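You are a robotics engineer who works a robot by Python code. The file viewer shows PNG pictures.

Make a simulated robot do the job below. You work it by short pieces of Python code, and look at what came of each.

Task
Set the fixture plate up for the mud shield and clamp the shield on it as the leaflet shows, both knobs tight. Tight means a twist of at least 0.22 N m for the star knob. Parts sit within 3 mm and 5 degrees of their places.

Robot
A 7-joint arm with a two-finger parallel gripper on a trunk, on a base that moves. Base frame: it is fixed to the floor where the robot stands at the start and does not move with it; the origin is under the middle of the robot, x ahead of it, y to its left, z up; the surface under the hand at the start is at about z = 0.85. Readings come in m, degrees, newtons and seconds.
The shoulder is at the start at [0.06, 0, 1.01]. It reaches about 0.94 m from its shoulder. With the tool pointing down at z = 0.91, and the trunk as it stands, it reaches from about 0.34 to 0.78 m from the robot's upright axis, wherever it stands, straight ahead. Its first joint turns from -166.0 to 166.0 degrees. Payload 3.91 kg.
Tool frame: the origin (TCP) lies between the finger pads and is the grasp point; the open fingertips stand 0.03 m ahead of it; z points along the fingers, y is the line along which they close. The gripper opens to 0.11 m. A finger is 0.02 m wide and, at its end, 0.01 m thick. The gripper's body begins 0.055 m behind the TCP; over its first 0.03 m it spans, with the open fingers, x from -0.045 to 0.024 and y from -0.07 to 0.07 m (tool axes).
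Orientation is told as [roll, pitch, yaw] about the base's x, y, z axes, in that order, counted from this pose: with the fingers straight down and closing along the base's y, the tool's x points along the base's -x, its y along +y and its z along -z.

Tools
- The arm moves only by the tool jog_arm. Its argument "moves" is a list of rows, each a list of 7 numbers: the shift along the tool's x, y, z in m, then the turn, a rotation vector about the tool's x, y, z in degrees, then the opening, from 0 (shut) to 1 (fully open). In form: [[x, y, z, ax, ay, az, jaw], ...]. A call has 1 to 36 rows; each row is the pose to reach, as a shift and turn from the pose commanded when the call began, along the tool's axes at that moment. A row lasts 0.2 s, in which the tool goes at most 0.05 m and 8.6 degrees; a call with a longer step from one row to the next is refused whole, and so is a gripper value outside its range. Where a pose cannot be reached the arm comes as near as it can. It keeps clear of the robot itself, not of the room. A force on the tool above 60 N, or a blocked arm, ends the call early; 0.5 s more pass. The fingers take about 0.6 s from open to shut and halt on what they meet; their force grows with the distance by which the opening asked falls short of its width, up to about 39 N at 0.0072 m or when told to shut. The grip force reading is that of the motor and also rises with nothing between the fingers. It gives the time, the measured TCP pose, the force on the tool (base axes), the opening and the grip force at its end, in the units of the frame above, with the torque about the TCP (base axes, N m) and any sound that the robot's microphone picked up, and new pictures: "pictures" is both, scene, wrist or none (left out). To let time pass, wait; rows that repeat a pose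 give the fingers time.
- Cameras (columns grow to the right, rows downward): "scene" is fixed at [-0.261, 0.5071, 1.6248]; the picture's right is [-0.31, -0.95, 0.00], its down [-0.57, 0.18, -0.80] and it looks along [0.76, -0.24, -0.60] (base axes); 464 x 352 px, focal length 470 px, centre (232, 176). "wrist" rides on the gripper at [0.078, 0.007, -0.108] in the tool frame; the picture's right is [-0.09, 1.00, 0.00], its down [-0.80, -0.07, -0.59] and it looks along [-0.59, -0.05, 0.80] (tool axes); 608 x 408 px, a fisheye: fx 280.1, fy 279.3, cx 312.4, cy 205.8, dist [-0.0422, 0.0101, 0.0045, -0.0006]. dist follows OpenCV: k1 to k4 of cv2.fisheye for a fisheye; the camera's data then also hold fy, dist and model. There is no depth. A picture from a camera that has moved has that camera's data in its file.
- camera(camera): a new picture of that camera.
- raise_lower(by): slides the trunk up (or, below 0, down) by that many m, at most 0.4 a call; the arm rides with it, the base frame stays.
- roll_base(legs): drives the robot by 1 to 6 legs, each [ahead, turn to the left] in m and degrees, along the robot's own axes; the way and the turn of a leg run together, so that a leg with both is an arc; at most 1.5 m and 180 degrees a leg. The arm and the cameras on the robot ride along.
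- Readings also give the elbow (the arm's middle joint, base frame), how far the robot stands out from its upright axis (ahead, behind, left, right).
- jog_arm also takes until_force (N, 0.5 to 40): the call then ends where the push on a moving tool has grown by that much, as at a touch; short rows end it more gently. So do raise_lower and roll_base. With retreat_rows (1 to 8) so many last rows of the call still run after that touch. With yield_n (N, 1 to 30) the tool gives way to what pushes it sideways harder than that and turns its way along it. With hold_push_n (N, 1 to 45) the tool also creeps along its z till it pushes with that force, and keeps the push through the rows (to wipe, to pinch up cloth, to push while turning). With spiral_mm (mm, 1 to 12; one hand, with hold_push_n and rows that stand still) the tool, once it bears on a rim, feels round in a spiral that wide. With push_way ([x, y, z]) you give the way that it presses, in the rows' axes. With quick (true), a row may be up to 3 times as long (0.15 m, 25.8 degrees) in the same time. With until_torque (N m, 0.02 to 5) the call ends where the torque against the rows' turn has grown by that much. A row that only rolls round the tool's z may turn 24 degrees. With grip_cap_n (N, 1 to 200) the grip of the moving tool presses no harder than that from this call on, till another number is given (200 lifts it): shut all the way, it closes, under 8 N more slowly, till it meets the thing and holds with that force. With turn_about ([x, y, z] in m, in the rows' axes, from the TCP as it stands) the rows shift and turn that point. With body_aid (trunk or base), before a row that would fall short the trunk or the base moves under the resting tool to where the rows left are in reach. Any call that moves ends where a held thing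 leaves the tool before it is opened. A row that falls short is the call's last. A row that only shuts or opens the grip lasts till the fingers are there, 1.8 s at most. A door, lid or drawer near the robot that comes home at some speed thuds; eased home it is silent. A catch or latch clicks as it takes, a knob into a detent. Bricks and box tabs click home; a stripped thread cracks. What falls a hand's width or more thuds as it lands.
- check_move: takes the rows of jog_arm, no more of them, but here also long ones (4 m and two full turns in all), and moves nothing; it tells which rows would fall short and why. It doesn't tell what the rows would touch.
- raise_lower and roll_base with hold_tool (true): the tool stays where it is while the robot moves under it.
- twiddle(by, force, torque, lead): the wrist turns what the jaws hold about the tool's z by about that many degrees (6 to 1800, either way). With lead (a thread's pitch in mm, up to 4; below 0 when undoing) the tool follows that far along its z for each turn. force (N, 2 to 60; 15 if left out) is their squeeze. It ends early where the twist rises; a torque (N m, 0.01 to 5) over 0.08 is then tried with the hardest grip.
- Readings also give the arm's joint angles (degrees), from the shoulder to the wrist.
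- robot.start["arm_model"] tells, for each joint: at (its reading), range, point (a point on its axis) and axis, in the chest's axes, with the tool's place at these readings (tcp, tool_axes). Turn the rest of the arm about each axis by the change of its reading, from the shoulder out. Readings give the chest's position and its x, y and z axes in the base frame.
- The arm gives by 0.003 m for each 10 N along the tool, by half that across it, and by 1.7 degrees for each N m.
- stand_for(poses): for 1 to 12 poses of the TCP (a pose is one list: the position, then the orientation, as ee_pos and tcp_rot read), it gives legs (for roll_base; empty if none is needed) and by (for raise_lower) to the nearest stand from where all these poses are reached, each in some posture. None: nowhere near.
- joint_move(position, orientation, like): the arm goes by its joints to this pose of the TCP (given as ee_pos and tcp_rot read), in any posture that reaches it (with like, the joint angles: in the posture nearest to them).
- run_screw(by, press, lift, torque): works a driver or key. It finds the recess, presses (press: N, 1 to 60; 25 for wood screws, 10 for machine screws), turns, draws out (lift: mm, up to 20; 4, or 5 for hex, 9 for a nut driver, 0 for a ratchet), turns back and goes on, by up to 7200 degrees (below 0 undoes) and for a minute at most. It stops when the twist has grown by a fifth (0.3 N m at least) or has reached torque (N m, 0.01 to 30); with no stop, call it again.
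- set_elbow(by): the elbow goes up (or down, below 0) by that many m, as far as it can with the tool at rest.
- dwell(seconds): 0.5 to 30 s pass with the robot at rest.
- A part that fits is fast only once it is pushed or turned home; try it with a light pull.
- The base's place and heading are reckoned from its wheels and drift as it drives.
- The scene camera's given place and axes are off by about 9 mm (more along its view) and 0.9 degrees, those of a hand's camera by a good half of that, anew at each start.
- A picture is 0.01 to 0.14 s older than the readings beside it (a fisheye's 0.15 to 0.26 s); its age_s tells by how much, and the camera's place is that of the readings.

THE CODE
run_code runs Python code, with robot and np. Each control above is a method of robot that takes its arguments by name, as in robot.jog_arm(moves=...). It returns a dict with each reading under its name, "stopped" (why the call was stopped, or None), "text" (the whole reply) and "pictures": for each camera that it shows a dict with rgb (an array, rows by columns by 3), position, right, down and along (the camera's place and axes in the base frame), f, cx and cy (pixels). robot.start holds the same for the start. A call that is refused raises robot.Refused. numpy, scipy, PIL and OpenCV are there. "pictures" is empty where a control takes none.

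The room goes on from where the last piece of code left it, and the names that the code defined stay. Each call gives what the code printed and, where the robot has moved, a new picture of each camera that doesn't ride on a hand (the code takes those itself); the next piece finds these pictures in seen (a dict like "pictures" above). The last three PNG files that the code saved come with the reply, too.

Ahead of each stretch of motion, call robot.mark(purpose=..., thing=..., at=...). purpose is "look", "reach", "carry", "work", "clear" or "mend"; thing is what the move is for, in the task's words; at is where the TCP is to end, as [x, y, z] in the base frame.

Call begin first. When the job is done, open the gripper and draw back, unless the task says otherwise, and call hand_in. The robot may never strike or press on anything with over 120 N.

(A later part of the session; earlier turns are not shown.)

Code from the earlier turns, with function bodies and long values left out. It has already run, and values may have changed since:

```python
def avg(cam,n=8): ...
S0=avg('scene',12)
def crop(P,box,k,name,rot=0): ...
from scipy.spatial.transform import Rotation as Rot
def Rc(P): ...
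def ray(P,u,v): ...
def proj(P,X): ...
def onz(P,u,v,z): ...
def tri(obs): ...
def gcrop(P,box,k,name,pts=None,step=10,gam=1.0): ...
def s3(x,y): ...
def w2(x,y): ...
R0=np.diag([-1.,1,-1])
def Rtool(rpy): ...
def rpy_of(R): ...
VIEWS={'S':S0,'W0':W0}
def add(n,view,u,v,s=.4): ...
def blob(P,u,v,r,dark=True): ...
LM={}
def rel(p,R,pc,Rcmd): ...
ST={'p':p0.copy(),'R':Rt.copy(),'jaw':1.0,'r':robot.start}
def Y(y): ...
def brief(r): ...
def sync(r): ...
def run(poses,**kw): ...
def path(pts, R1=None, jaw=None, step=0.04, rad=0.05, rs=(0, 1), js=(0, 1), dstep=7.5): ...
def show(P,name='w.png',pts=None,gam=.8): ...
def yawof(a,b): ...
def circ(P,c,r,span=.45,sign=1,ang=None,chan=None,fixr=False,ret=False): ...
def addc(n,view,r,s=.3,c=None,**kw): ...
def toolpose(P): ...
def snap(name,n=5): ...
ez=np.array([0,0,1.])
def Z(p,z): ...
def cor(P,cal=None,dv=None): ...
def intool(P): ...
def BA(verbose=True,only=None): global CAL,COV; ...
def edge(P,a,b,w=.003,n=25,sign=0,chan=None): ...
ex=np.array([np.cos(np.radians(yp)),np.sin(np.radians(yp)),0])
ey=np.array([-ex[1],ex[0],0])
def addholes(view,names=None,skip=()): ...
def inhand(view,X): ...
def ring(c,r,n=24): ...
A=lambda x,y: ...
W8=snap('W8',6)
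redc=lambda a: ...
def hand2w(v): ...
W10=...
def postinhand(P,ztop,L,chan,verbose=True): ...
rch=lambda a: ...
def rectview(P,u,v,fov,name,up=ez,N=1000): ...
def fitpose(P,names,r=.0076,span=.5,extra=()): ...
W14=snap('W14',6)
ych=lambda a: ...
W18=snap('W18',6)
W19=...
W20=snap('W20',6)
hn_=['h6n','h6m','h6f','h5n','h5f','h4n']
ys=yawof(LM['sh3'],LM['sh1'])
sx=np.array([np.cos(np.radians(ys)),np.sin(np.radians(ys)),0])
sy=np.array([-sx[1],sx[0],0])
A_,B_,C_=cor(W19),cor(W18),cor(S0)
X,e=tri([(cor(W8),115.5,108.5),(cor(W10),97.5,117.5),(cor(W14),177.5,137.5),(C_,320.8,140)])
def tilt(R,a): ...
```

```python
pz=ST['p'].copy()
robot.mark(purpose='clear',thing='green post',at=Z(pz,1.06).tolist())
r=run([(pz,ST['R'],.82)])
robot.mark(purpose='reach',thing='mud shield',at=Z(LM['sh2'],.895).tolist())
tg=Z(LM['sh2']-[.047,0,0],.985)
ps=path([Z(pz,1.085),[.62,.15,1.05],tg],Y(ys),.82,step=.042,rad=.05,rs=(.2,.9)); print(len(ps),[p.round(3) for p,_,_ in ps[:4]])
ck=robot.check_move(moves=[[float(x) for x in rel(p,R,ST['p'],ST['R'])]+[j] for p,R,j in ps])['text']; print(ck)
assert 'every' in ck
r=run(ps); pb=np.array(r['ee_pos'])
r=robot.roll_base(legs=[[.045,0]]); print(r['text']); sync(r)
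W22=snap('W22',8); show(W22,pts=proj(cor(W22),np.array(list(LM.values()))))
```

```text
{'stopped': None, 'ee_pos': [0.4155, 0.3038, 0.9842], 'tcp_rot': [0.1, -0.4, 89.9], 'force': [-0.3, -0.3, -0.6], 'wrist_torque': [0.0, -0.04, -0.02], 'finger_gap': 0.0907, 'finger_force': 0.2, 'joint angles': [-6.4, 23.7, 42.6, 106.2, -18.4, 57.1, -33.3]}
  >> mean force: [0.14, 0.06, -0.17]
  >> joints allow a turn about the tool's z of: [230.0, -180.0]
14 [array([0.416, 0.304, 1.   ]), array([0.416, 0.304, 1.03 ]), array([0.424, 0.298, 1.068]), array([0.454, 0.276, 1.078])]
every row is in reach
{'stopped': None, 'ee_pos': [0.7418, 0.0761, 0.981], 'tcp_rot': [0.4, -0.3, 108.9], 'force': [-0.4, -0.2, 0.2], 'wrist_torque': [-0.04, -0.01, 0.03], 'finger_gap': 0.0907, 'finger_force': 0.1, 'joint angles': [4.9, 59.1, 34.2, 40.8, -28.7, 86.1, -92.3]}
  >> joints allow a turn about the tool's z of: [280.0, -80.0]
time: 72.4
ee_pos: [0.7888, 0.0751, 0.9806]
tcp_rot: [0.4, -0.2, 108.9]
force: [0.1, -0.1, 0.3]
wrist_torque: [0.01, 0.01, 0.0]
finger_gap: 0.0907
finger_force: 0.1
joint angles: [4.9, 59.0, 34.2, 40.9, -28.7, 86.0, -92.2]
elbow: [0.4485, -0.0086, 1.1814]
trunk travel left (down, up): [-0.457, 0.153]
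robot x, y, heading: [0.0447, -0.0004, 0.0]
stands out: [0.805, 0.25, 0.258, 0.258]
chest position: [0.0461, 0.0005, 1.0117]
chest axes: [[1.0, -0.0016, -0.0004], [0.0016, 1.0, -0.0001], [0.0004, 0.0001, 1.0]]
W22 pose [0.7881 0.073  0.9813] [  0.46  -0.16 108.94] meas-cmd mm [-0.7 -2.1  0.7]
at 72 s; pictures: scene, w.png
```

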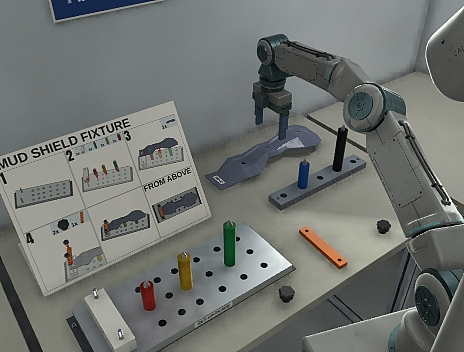

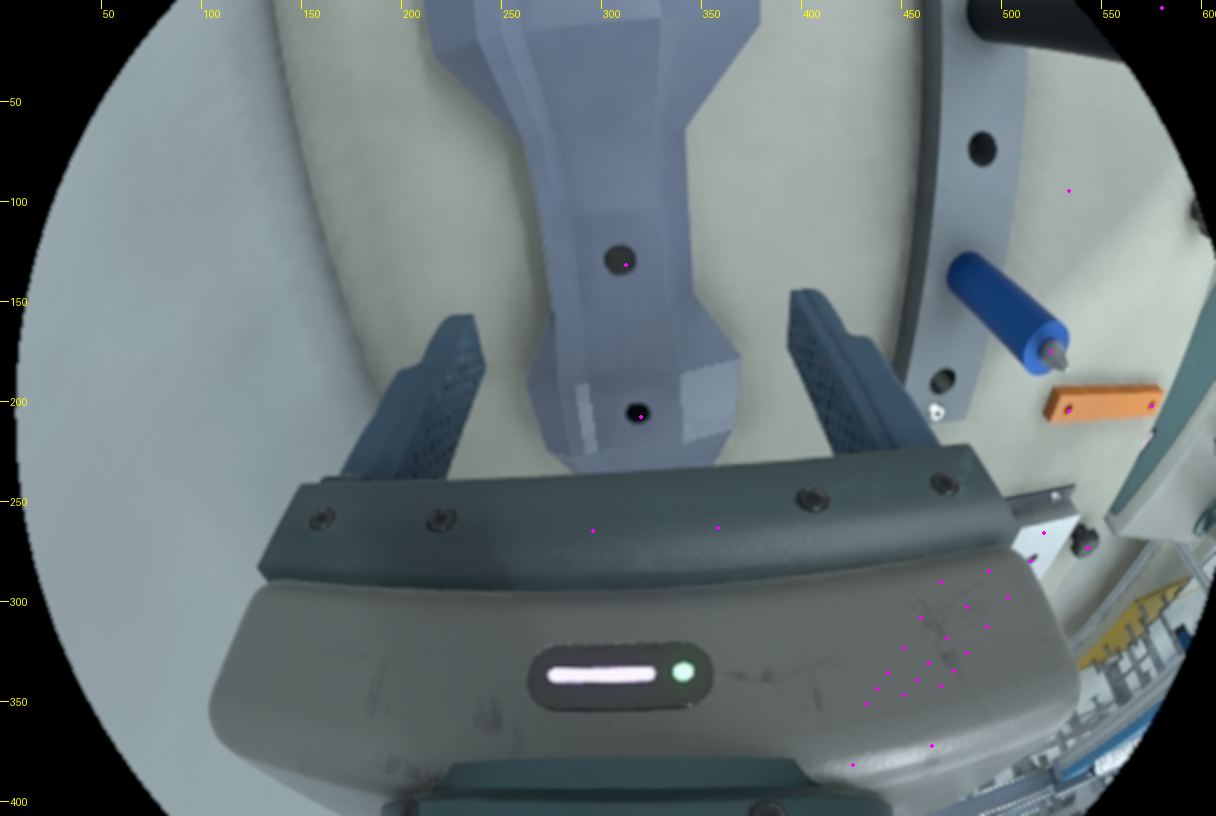

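```python
add('sh2','W22',*blob(W22,309,129,12),.3);add('sh1','W22',*blob(W22,318,205.5,10),.3)
add('of','W22',*blob(W22,533.3,204,4),.5);add('on','W22',*blob(W22,575.5,201.7,3),.6)
addc('blueT','W22',.0125,.6,span=.25,chan=lambda a:a[...,0]-a[...,2],ang=np.linspace(120,280,20),fixr=True)
for v in('W18','W19'): addc('blueT',v,.0125,.3,span=.2,chan=lambda a:a[...,0]-a[...,2])
BA(only=['W22','sh3','sh2','sh1','tabA','tabB'])
def enh(P,box,k,name,pts=None,lo=70,hi=190):
    Q=dict(P); Q['rgb']=np.clip((P['rgb'].astype(float)-lo)/(hi-lo)*255,0,255).astype(np.uint8); gcrop(Q,box,k,name,pts)
enh(W22,(200,0,400,240),6,'a.png',lo=50,hi=170)
```

```text
blueT W22 [523.8 175.1] d [1.6 0.2 0. ] r 12.50 e 0.40
blueT W18 [276.2  55.2] d [0.  0.9 0. ] r 12.88 e 0.04
blueT W19 [268.5  59.2] d [0.2 0.9 0. ] r 12.88 e 0.03
cost 46.8 wrist [ 0.4   4.75 -2.33] [-0.28 -0.33 -0.28] sd [0.37 0.39 0.69] [0.09 0.06 0.06] scene [ 7.4 -9.1 -3.2] [ 0.34 -0.84 -0.51]
  W22 5 rms 0.10 [-0.4  0.4  0.5] [0.03 0.02 0.02]
sh3 [ 0.8259 -0.029   0.9069] [1.  0.6 1.2]
sh2 [0.7912 0.0764 0.891 ] [0.7 0.6 1.1]
sh1 [0.7626 0.1587 0.8743] [0.6 0.7 1.1]
tabA [0.7639 0.2721 0.8544] [5.5 0.9 4. ]
tabB [0.6869 0.2464 0.8582] [5.  0.8 4.5]
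at 72 s; pictures: a.png
```

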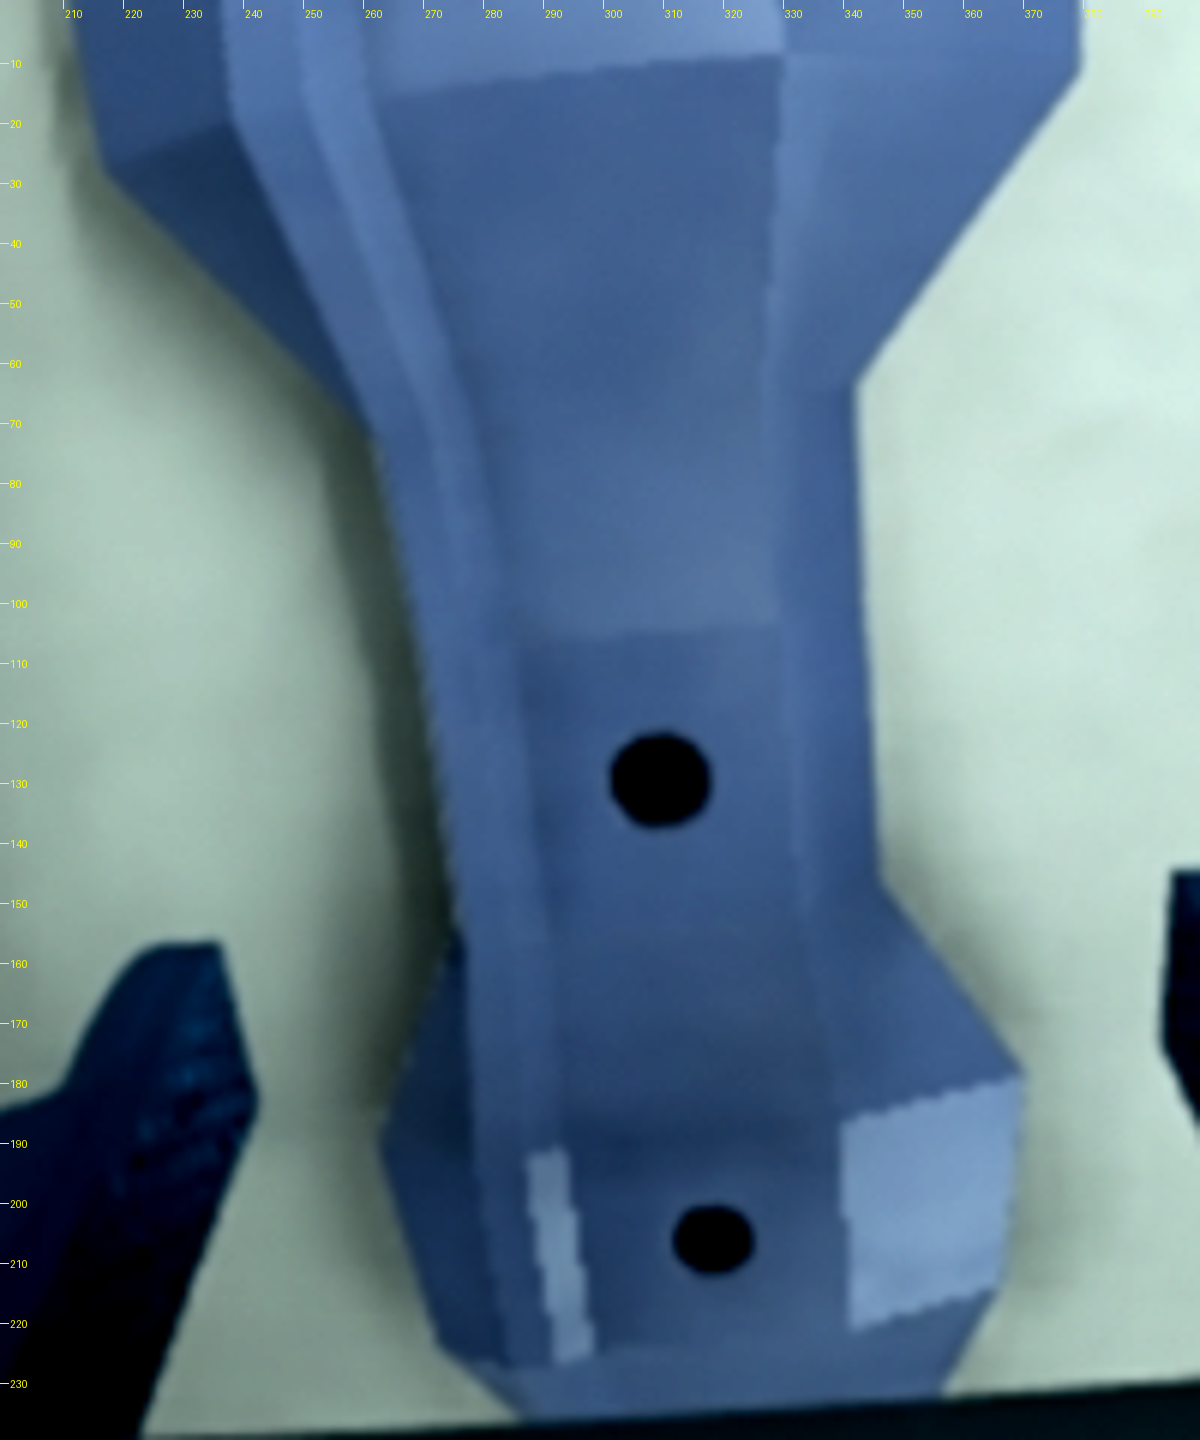

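```python
ys=yawof(LM['sh3'],LM['sh1']); sx=np.array([np.cos(np.radians(ys)),np.sin(np.radians(ys)),0]); sy=np.array([-sx[1],sx[0],0]); print(ys)
A_,B_,C_,D_=cor(W19),cor(W18),cor(S0),cor(W22); SV={}
def sf(X): return (np.array([(X-LM['sh2'])@sx,(X-LM['sh2'])@sy,X[2]-LM['sh2'][2]])*1e3).round(1)
for n,o in {'wnT':[(A_,146.5,131),(B_,170.5,114),(D_,346.3,146.3)],'neckN':[(A_,107.7,74),(B_,138.5,65),(D_,342,63.5)],
 'wfT':[(A_,107.3,165),(B_,133,142),(D_,277,157)],'neckF':[(A_,68,111),(B_,100,95),(D_,261.5,71.5)],'wideN':[(A_,201,149.3),(B_,216,130.7),(D_,370.3,178.3)],'wide2N':[(A_,217.3,185),(B_,228.5,161),(D_,366,213.5)],
 'in1':[(A_,172,167.5),(B_,190.7,146.5),(D_,339.7,186.7)],'in2':[(A_,193,199.7),(B_,207.3,173.7),(D_,341,221)],'rib1':[(A_,146,184.5),(B_,165.5,162.3),(D_,294,191)],'rib2':[(A_,165.7,213.3),(B_,182,187),(D_,298.5,225.5)],
 'bigN':[(B_,138,21),(D_,380,11.5),(cor(W8),193,165.5)],'in3':[(A_,69.5,48.5),(B_,106.7,42.3),(D_,330,8.5),(cor(W8),167,193.5)],'bigF':[(B_,76,82.5),(D_,217,28.5)],'rib3':[(A_,48.5,78),(B_,84,67),(D_,261,16)],
 'in4':[(B_,94.5,15.5),(cor(W8),139.5,166),(cor(W10),121.5,183.5)]}.items():
    X,e=tri(o); SV[n]=X; print(n,sf(X),np.abs(e).max())
for n in('sh1','sh2','sh3'): SV[n]=LM[n].copy(); print(n,sf(LM[n]))
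print(circ(W22,LM['sh2'],.006,span=.4)[1:],inhand('W22',LM['sh2'])*1e3,rpy_of(D_['R']))
```

```text
108.64956689999154
wnT [20.3 29.  -9.4] 0.7
neckN [-50.   28.1  -6.1] 0.3
wfT [ 20.2 -28.3   4.4] 1.1
neckF [-52.  -28.5   9.7] 0.5
wideN [ 68.5  54.6 -32.9] 0.3
wide2N [108.4  50.4 -26.7] 0.3
in1 [ 67.   22.5 -18.6] 0.6
in2 [106.9  22.5 -15.1] 0.2
rib1 [ 67.4 -21.2 -17. ] 0.5
rib2 [106.9 -21.  -13.3] 0.5
bigN [-90.5  57.1  -0.5] 0.5
in3 [-92.3  21.2  15.1] 0.3
bigF [-90.3 -55.4   7.9] 1.1
rib3 [-92.2 -22.6  16.2] 0.7
in4 [-131.5   21.9   12.8] 0.8
sh1 [ 87.1   0.8 -16.7]
sh2 [0. 0. 0.]
sh3 [-111.     0.8   15.9]
(np.float64(0.006361199964111276), np.float64(0.07047223393097118)) [  1.3688  -5.0547 -90.6784] [  0.4686  -0.1915 108.9601]
at 72 s; pictures: none, as the robot has not moved
```

```python
g=LM['sh2']-.008*sx+[0,0,.008]; tg=ST['p']+(g-D_['p']); print(tg)
r=run(path([Z(tg,.96),tg],Y(ys),step=.02,rad=.01,rs=(0,.4)),until_force=8)
if not r['stopped'] and abs(r['force'][2])<4:
    W23=snap('W23',5); show(W23,'a.png',pts=proj(cor(W23),np.array(list(SV.values()))))
    c=circ(intool(W23),onz(cor(intool(W23)),*blob(W23,*proj(cor(W23),LM['sh2']),19),-.008),.0064,span=.3); print(c)
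    if abs(c[0][1])<.003:
        r=run([(ST['p'],ST['R'],0)],grip_cap_n=200)
        W24=snap('W24',5); show(W24,pts=proj(cor(W24),np.array(list(SV.values()))))
```

```text
[0.7949 0.0705 0.8979]
{'stopped': None, 'ee_pos': [0.7964, 0.0671, 0.8982], 'tcp_rot': [0.0, 0.1, 108.8], 'force': [-0.3, -0.4, 0.5], 'wrist_torque': [-0.01, 0.02, 0.01], 'finger_gap': 0.0907, 'finger_force': 0.0, 'joint angles': [6.2, 63.1, 32.5, 46.9, -29.6, 76.1, -91.2]}
  >> joints allow a turn about the tool's z of: [280.0, -90.0]
W23 pose [0.7942 0.0671 0.8978] [ -0.04   0.2  108.87] meas-cmd mm [-0.7 -3.4 -0.1]
(array([ 0.0078,  0.0019, -0.008 ]), np.float64(0.006431389112815897), np.float64(0.16585020333127015))
{'stopped': None, 'ee_pos': [0.7967, 0.0674, 0.8983], 'tcp_rot': [0.1, 0.1, 108.8], 'force': [0.2, 0.8, -0.8], 'wrist_torque': [-0.01, 0.01, 0.01], 'finger_gap': 0.059, 'finger_force': 38.9, 'joint angles': [6.1, 63.2, 32.5, 46.6, -29.6, 76.4, -91.3]}
  >> mean force: [-0.08, 0.17, 0.21]
  >> joints allow a turn about the tool's z of: [280.0, -90.0]
W24 pose [0.7945 0.0674 0.8978] [  0.05   0.21 108.87] meas-cmd mm [-0.4 -3.1 -0.1]
at 78 s; pictures: scene, a.png, w.png
```

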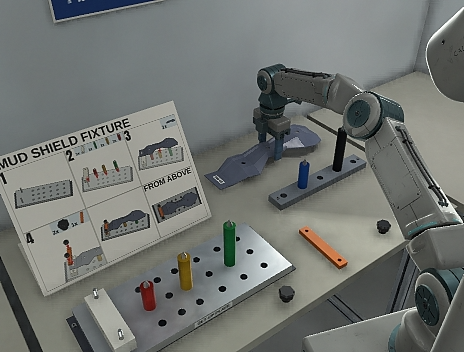

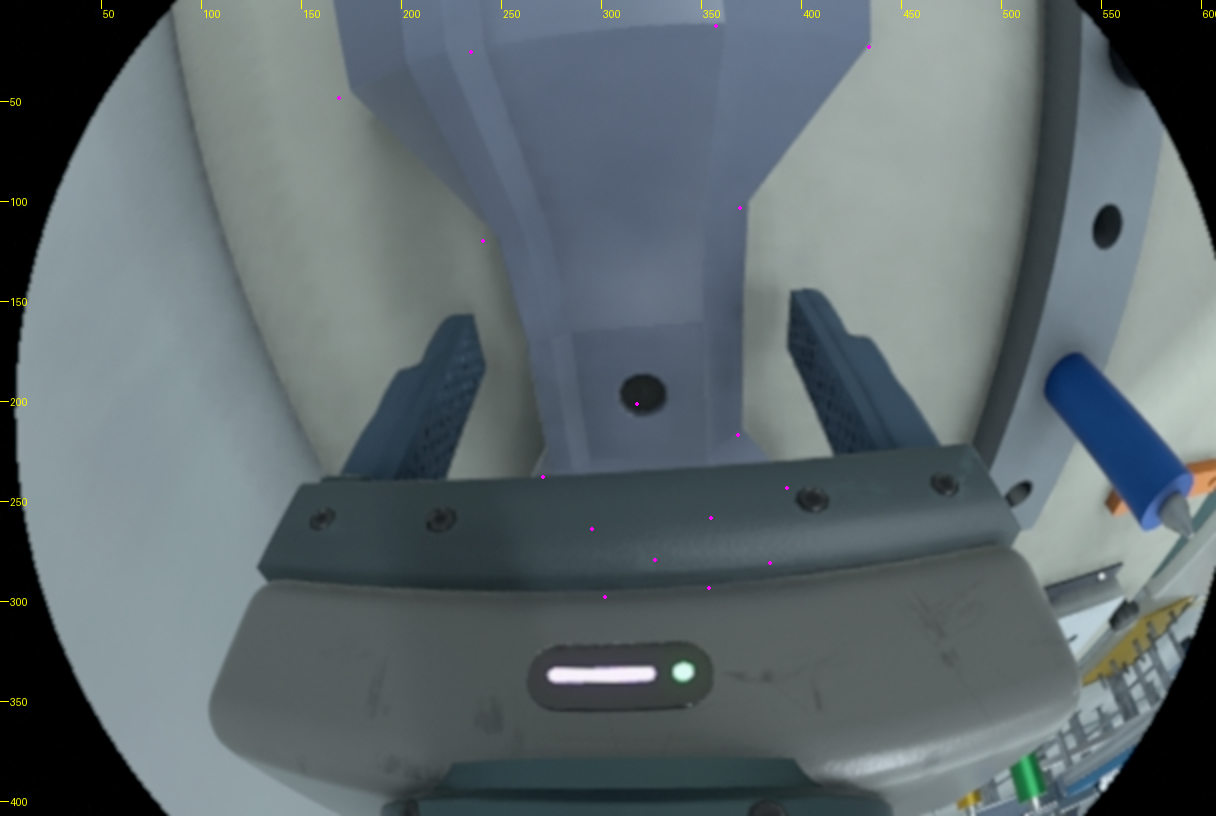

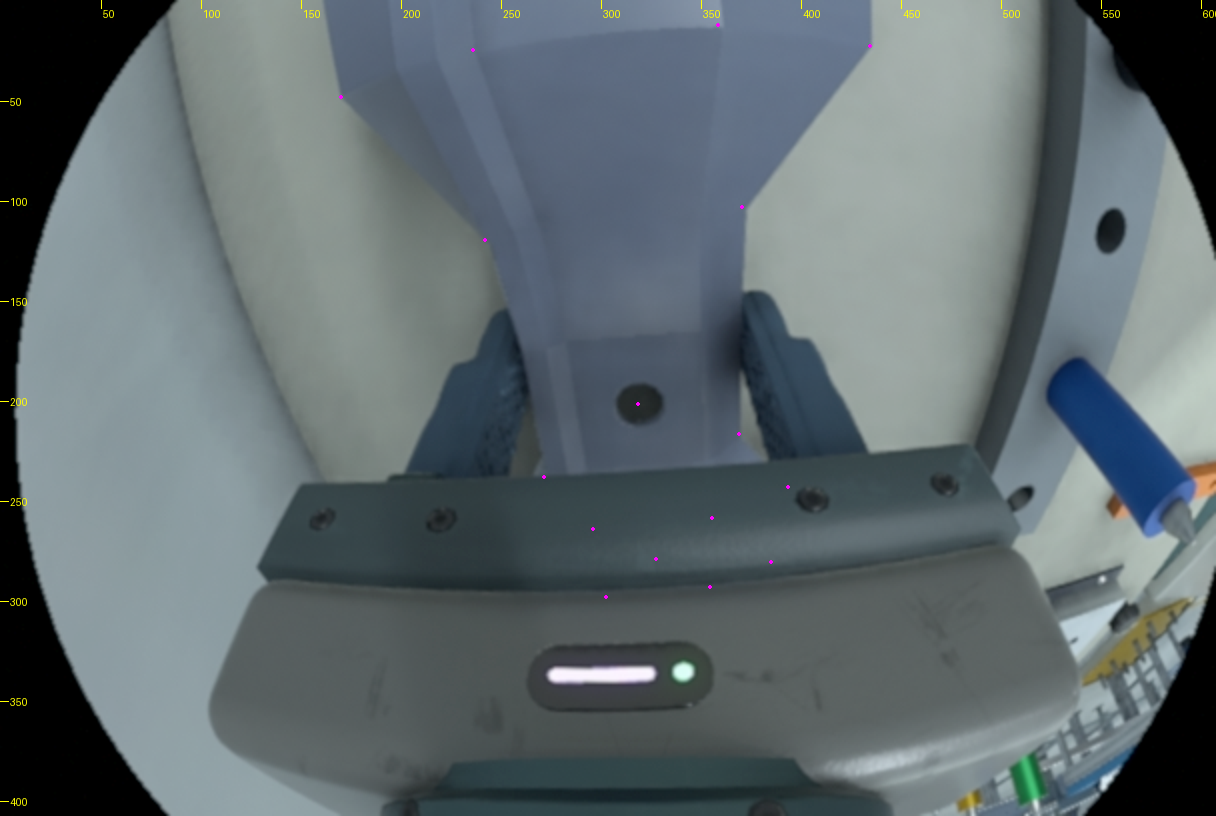

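```python
def TF(a,b,z): return a*ex+b*ey+z*ez
SH={n:inhand('W24',X) for n,X in SV.items()}; SH['tabA']=inhand('W24',LM['tabA']);SH['tabB']=inhand('W24',LM['tabB'])
for n in('sh1','sh2','sh3'): print(n,SH[n]*1e3)
yl=yawof(LM['h6m'],LM['h1m']); dy=yawof(SH['sh3'],SH['sh1']); print(yl,dy)
Rs=tilt(Y(yl-dy-.2),5.0); zy_=LM['h3m'][2]+.085+.003
fin=Z(LM['h3m'],zy_)-Rs@R0@SH['sh2']; print(fin,[ (fin+Rs@R0@SH[n]) for n in('sh1','sh3','tabA','tabB')],LM['h1m'],LM['h5m'])
robot.mark(purpose='carry',thing='mud shield',at=fin.tolist())
p=ST['p']; a0,b0=p@ex,p@ey
ps=[(p+[0,0,.004],ST['R'],0)]+path([TF(a0-.003,b0,.96),TF(.70,b0,1.09),TF(.58,-.08,1.095),Z(fin,1.09),fin+[0,0,.03]],Rs,0,step=.035,rad=.04,rs=(.25,.8))
ps+=[ps[-1]]
ck=robot.check_move(moves=[[float(x) for x in rel(p_,R,ST['p'],ST['R'])]+[j] for p_,R,j in ps])['text']; print(len(ps),ck)
assert 'every' in ck
r=run(ps)
W25=snap('W25',6); show(W25,pts=np.r_[proj(cor(W25),np.array(list(LM.values()))),proj(cor(intool(W25)),np.array(list(SH.values())))])
S1=avg('scene',4); gcrop(S1,(60,170,300,352),5,'a.png')
```

```text
sh1 [ 96.7706   0.6795 -23.1151]
sh2 [ 9.607   0.2689 -6.7573]
sh3 [-101.4075    1.4691    8.7083]
109.18055688875317 -0.2282943535949853
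[0.3836 0.3966 0.9682] [array([0.3519, 0.4856, 0.9367]), array([0.4152, 0.3015, 0.9857]), array([0.3533, 0.5971, 0.9079]), array([0.2763, 0.5711, 0.9117])] [0.3526 0.4852 0.8726] [0.4166 0.3014 0.8726]
27 every row is in reach
{'stopped': None, 'ee_pos': [0.3831, 0.395, 1.0008], 'tcp_rot': [0.0, 4.9, 109.3], 'force': [1.0, -0.3, -2.3], 'wrist_torque': [-0.02, 0.03, -0.01], 'finger_gap': 0.059, 'finger_force': 39.2, 'joint angles': [-20.9, 28.0, 47.6, 99.5, -25.9, 66.8, -32.2]}
  >> joints allow a turn about the tool's z of: [220.0, -170.0]
W25 pose [0.3805 0.3931 0.9995] [ -0.06   4.95 109.47] meas-cmd mm [-3.2 -3.6  1.3]
at 83 s; pictures: scene, w.png, a.png
```

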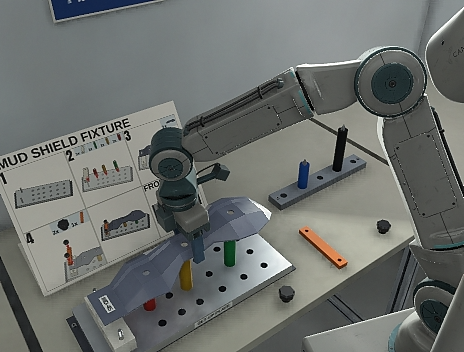

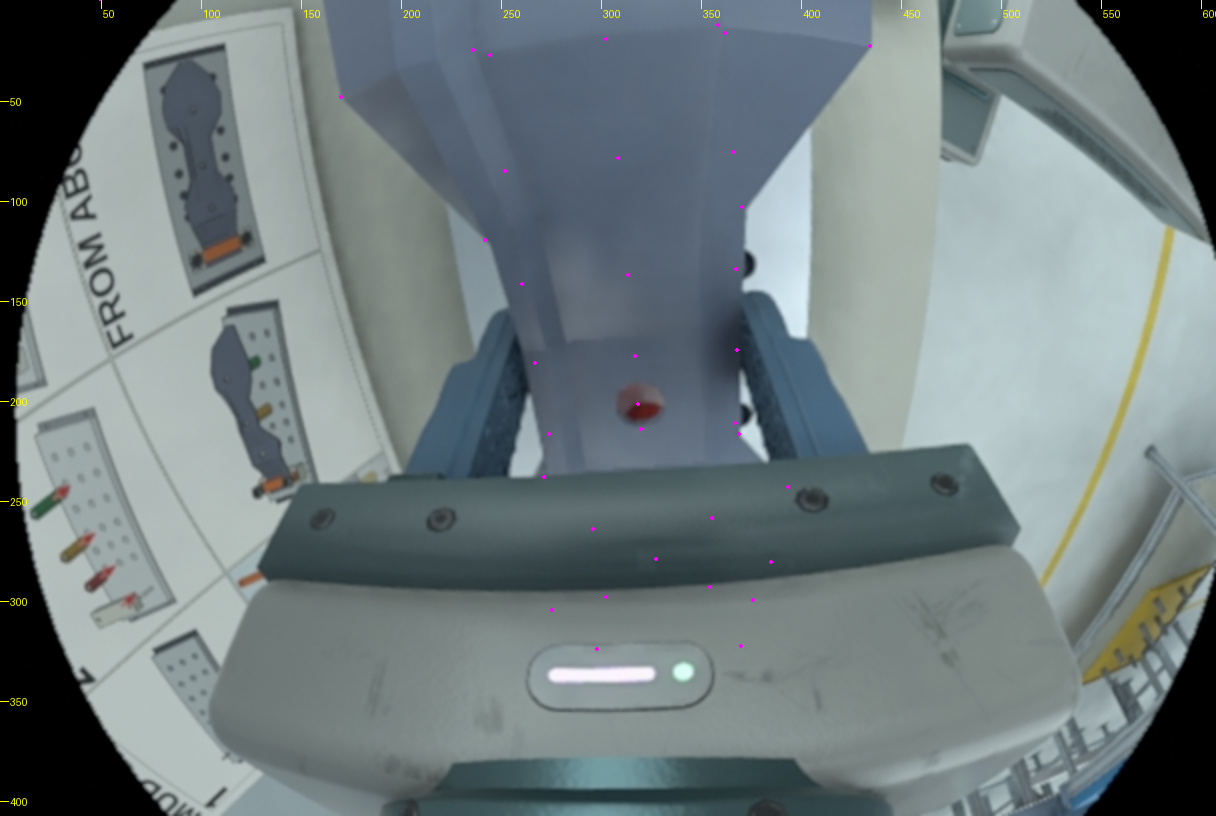

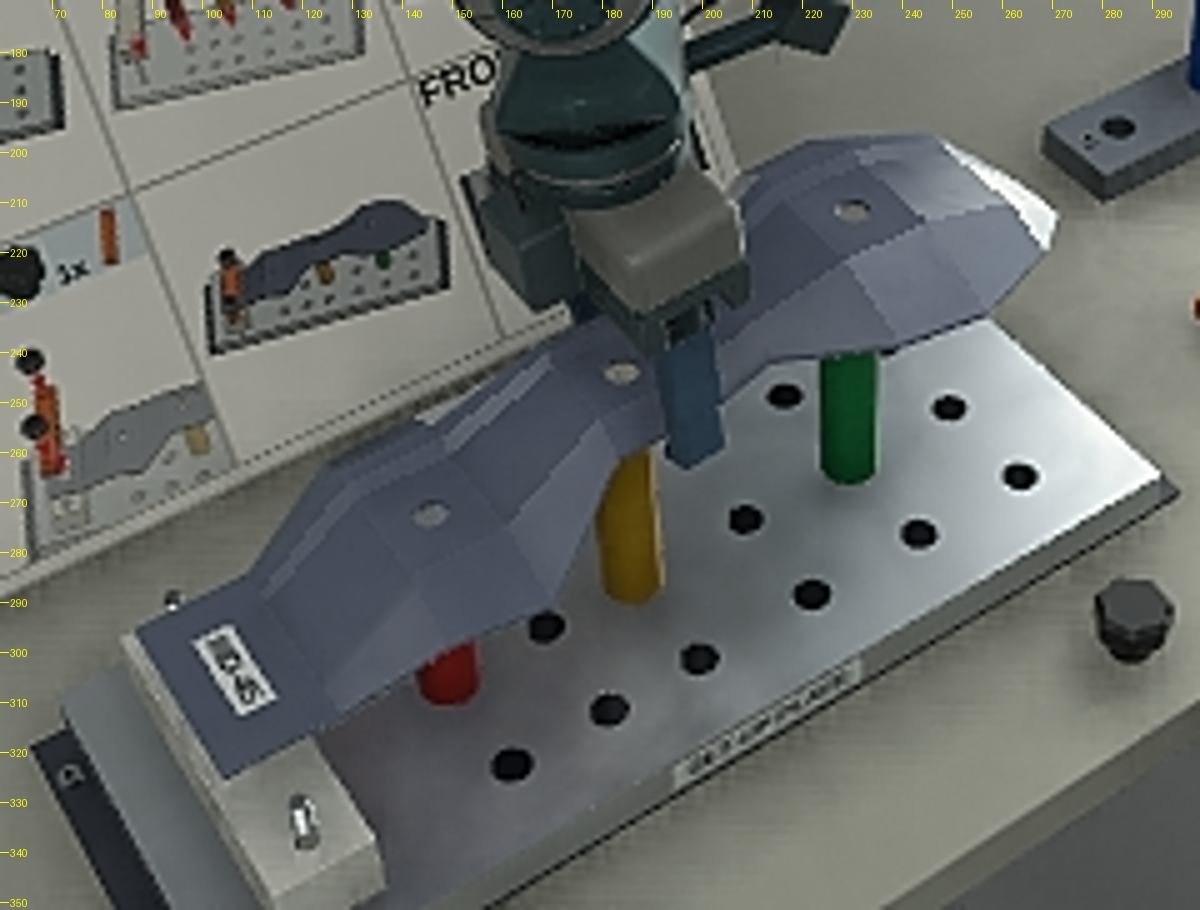

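```python
SQ=cor(S1); Q=cor(W25)
def blob2(P,u,v,r,f):
    Q=dict(P); g=f(P['rgb'].astype(float)); Q['rgb']=np.stack([g]*3,-1); return blob(Q,u,v,r,dark=False)
pm=(W25['p']+np.array(r['ee_pos']))/2; uvs=[]
for n,h,(u,v) in(('sh1','h1m',(145.7,272.3)),('sh2','h3m',(183.7,244.3)),('sh3','h5m',(230,211.5))):
    u,v=blob2(S1,u,v,6,lambda a:a[...,0]*.3+a[...,1]*.6+a[...,2]*.1); X=pm+W25['R']@R0@SH[n]; uvs.append((u,v))
    for dz_ in(0,-.002):
        d=onz(SQ,u,v,X[2]+dz_)-LM[h]; print(n,round(u,1),round(v,1),'z',(X[2]+dz_).round(4),'scene off ex,ey',(d@ex*1e3).round(1),(d@ey*1e3).round(1),'kin',((X-LM[h])@ex*1e3).round(1),((X-LM[h])@ey*1e3).round(1))
for n in('h3n','h1n'):
    c=circ(W25,LM[n]-.002*ex-.003*ey,.0077,span=.4,ang=np.linspace(199-65,199+65,20),fixr=True); d=c[0]-LM[n]; print(n,(d@ex*1e3).round(1),(d@ey*1e3).round(1),c[2])
for v in('W25','W16','W5'):
    E=edge(VIEWS[v],LM['h3n']-.033*ex+(-.055 if v=='W25' else -.04)*ey,LM['h3n']-.033*ex+.025*ey,w=.008,n=6); print(v,((E-LM['h3n'])@ex*1e3).round(1))
gcrop(W25,(290,110,420,230),9,'a.png',proj(Q,np.r_[ring(LM['h3n'],.0077),ring(LM['h1n'],.0077),ring(LM['h1m'],.0128)]))
gcrop(S1,(130,200,245,285),11,'b.png',uvs)
```

```text
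sh1 145.9 272.8 z 0.9688 scene off ex,ey -2.8 -2.2 kin -3.5 -1.3
sh1 145.9 272.8 z 0.9668 scene off ex,ey -1.1 -2.8 kin -3.5 -1.3
sh2 183.9 244.2 z 0.9926 scene off ex,ey -2.1 -1.7 kin -2.6 -1.8
sh2 183.9 244.2 z 0.9906 scene off ex,ey -0.3 -2.7 kin -2.6 -1.8
sh3 229.4 212.1 z 1.0176 scene off ex,ey -1.4 0.2 kin -3.4 -1.3
sh3 229.4 212.1 z 1.0156 scene off ex,ey 0.5 -1.2 kin -3.4 -1.3
h3n -1.3 -2.0 0.05933458031695451
h1n -0.7 -4.4 0.04460823012671826
W25 [-25.9 -35.8 -35.5 -35.9 -35.5 -35.7]
W16 [-34.8 -34.8 -34.8 -34.8 -34.8 -34.8]
W5 [-35.1 -35.2 -35.2 -35.2 -35.2 -35. ]
at 83 s; pictures: a.png, b.png
```

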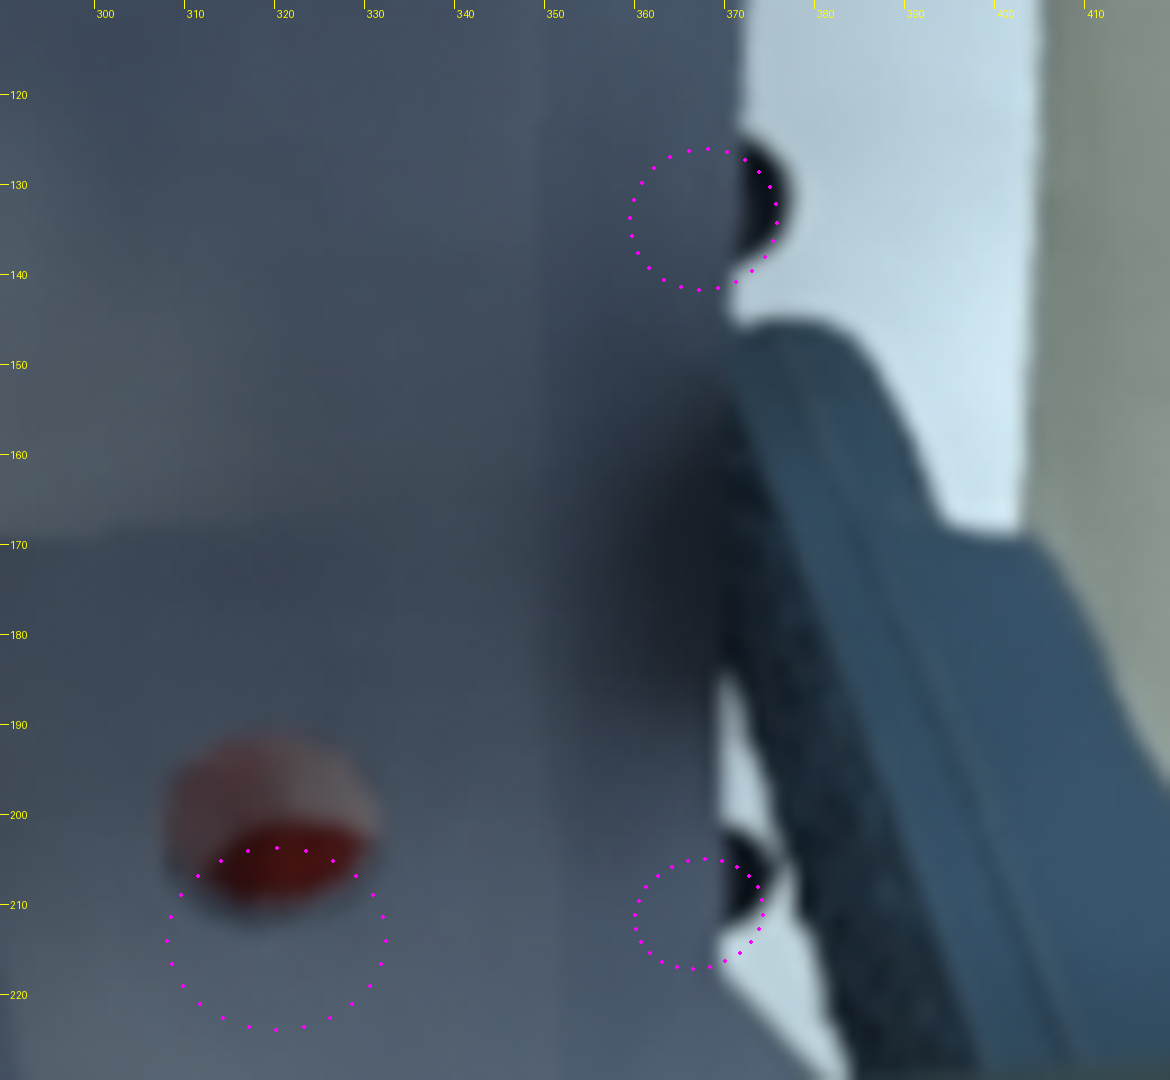

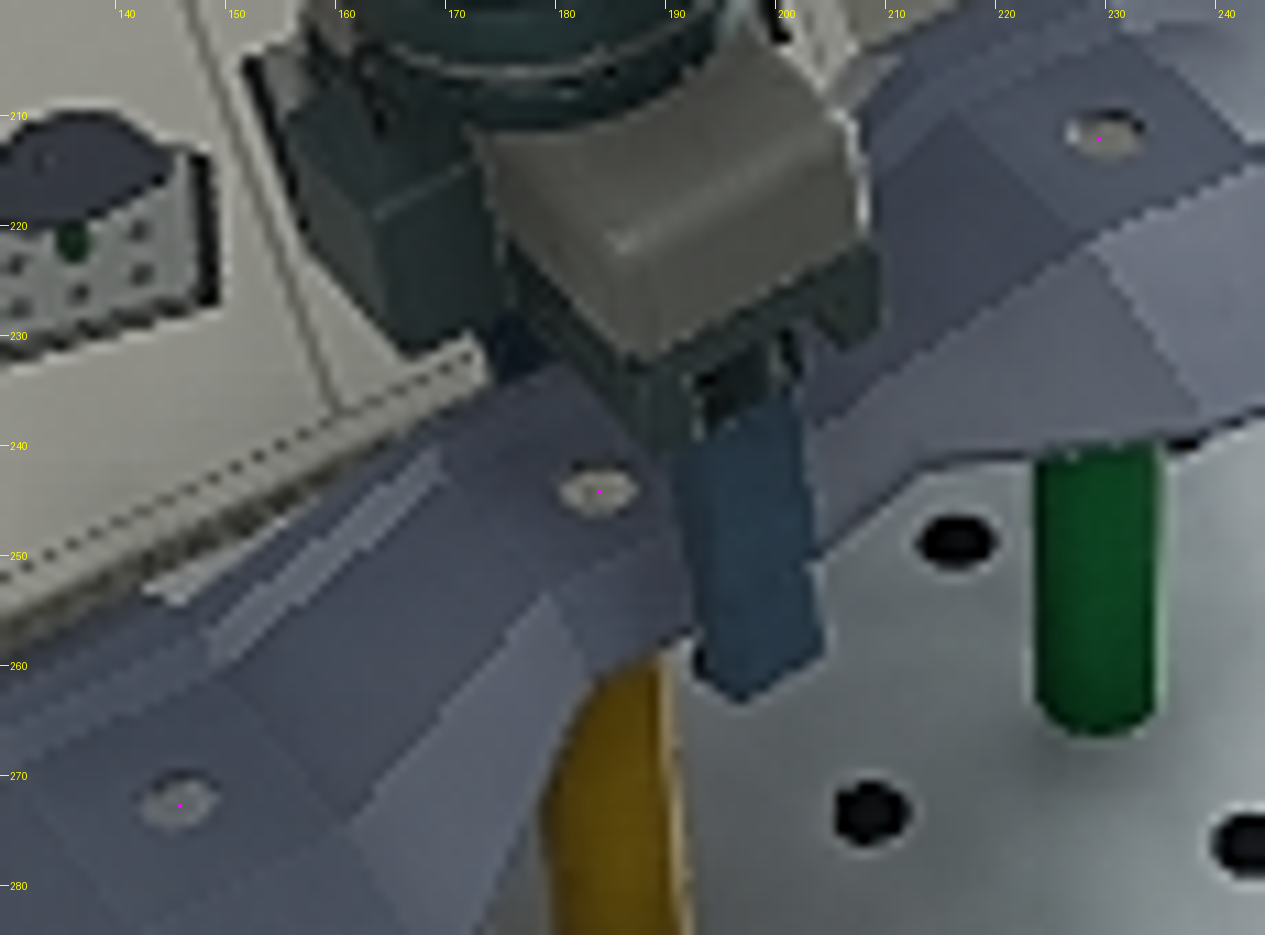

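```python
tg=ST['p']+.003*ex+.001*ey
r=run([(Z(tg,z),ST['R'],0) for z in(.994,.988,.983,.979,.976,.975,.975)],until_force=5)
W26=snap('W26',6); Q=cor(W26)
pin=lambda h,L:np.r_[ring(LM[h]+ez*L,.006,12),[LM[h]+ez*(L+.016)]]
gcrop(W26,(270,120,400,235),10,'a.png',proj(Q,np.r_[pin('h3m',.085),ring(LM['h3n'],.0077),ring(LM['h1n'],.0077)]),gam=.7)
S1=avg('scene',4); gcrop(S1,(75,200,245,352),8,'b.png')
```

```text
{'stopped': None, 'ee_pos': [0.3863, 0.3982, 0.9764], 'tcp_rot': [0.0, 4.9, 109.3], 'force': [-1.1, -0.6, -0.3], 'wrist_torque': [-0.06, 0.0, -0.04], 'finger_gap': 0.059, 'finger_force': 38.9, 'joint angles': [-22.2, 30.2, 46.2, 100.5, -27.7, 64.2, -30.8]}
  >> joints allow a turn about the tool's z of: [280.0, -170.0]
W26 pose [0.3831 0.3981 0.9767] [  0.04   5.01 109.35] meas-cmd mm [-3.1 -0.4  1.7]
at 85 s; pictures: scene, a.png, b.png
```

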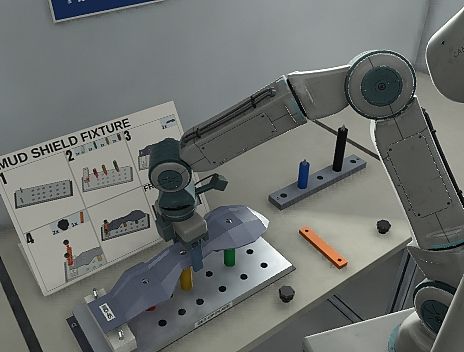

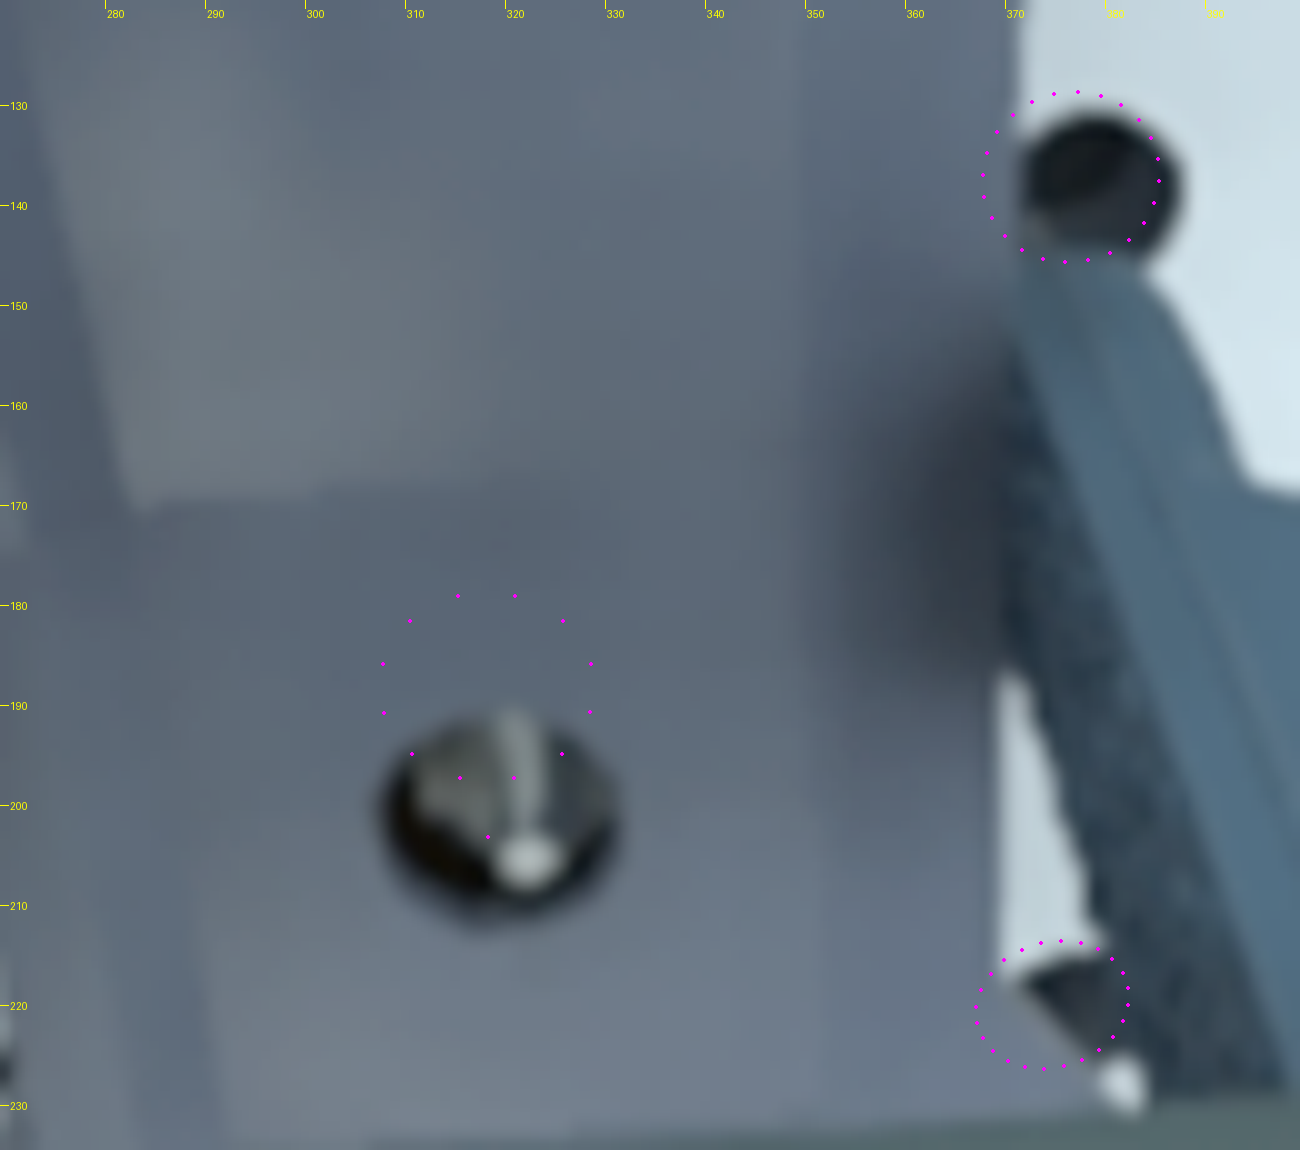

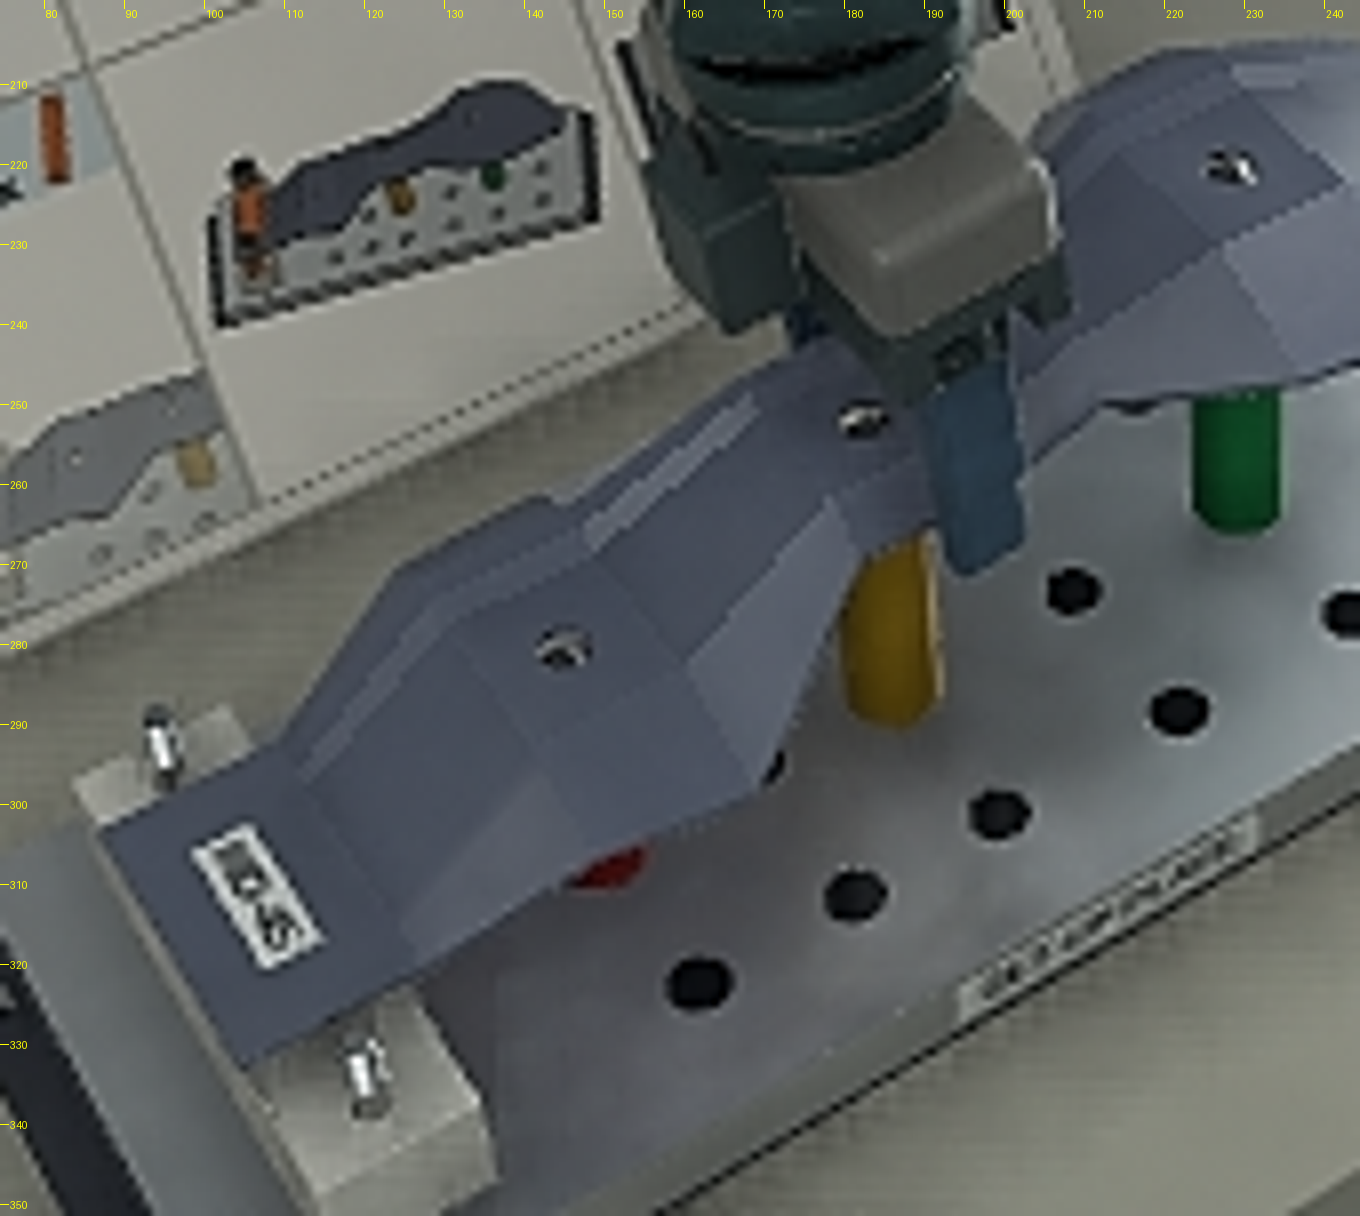

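```python
tg=ST['p']-.0014*ex+.0003*ey
r=run([(Z(tg,z),ST['R'],0) for z in(.974,.972,.970,.968,.966,.964,.962,.960,.958)],until_force=8)
r=robot.dwell(seconds=.5); brief(r); ST['r']=r
W27=snap('W27',6); Q=cor(W27)
gcrop(W27,(270,120,400,235),10,'a.png',proj(Q,np.r_[pin('h3m',.085),ring(LM['h3n'],.0077),ring(LM['h1n'],.0077)]),gam=.7)
S1=avg('scene',4); gcrop(S1,(75,200,245,352),8,'b.png')
```

```text
{'stopped': "stopped in row 8: the force on the tool changed by as much as was asked; the commanded pose now lies on the row's line, as far along as the tool got", 'ee_pos': [0.3847, 0.3978, 0.9672], 'tcp_rot': [0.0, 5.3, 109.1], 'force': [-0.1, -1.0, 0.5], 'wrist_torque': [0.08, -0.02, -0.02], 'finger_gap': 0.059, 'finger_force': 38.7, 'joint angles': [-22.9, 30.8, 45.6, 101.1, -28.4, 63.4, -29.9]}
  >> joints allow a turn about the tool's z of: [280.0, -170.0]
  >> stopped in row 8: the force on the tool changed by as much as was asked; the commanded pose now lies on the row's line, as far along as the tool got
{'stopped': None, 'ee_pos': [0.3847, 0.3978, 0.9672], 'tcp_rot': [0.0, 5.3, 109.1], 'force': [-0.1, -0.3, 0.7], 'wrist_torque': [0.0, 0.0, -0.03], 'finger_gap': 0.059, 'finger_force': 39.2, 'joint angles': [-22.9, 30.8, 45.6, 101.1, -28.4, 63.4, -29.9]}
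  >> mean force: [-0.22, -0.23, 0.34]
W27 pose [0.3825 0.3964 0.9673] [ -0.01   5.28 109.25] meas-cmd mm [-2.2 -1.4  0.1]
at 88 s; pictures: scene, a.png, b.png
```

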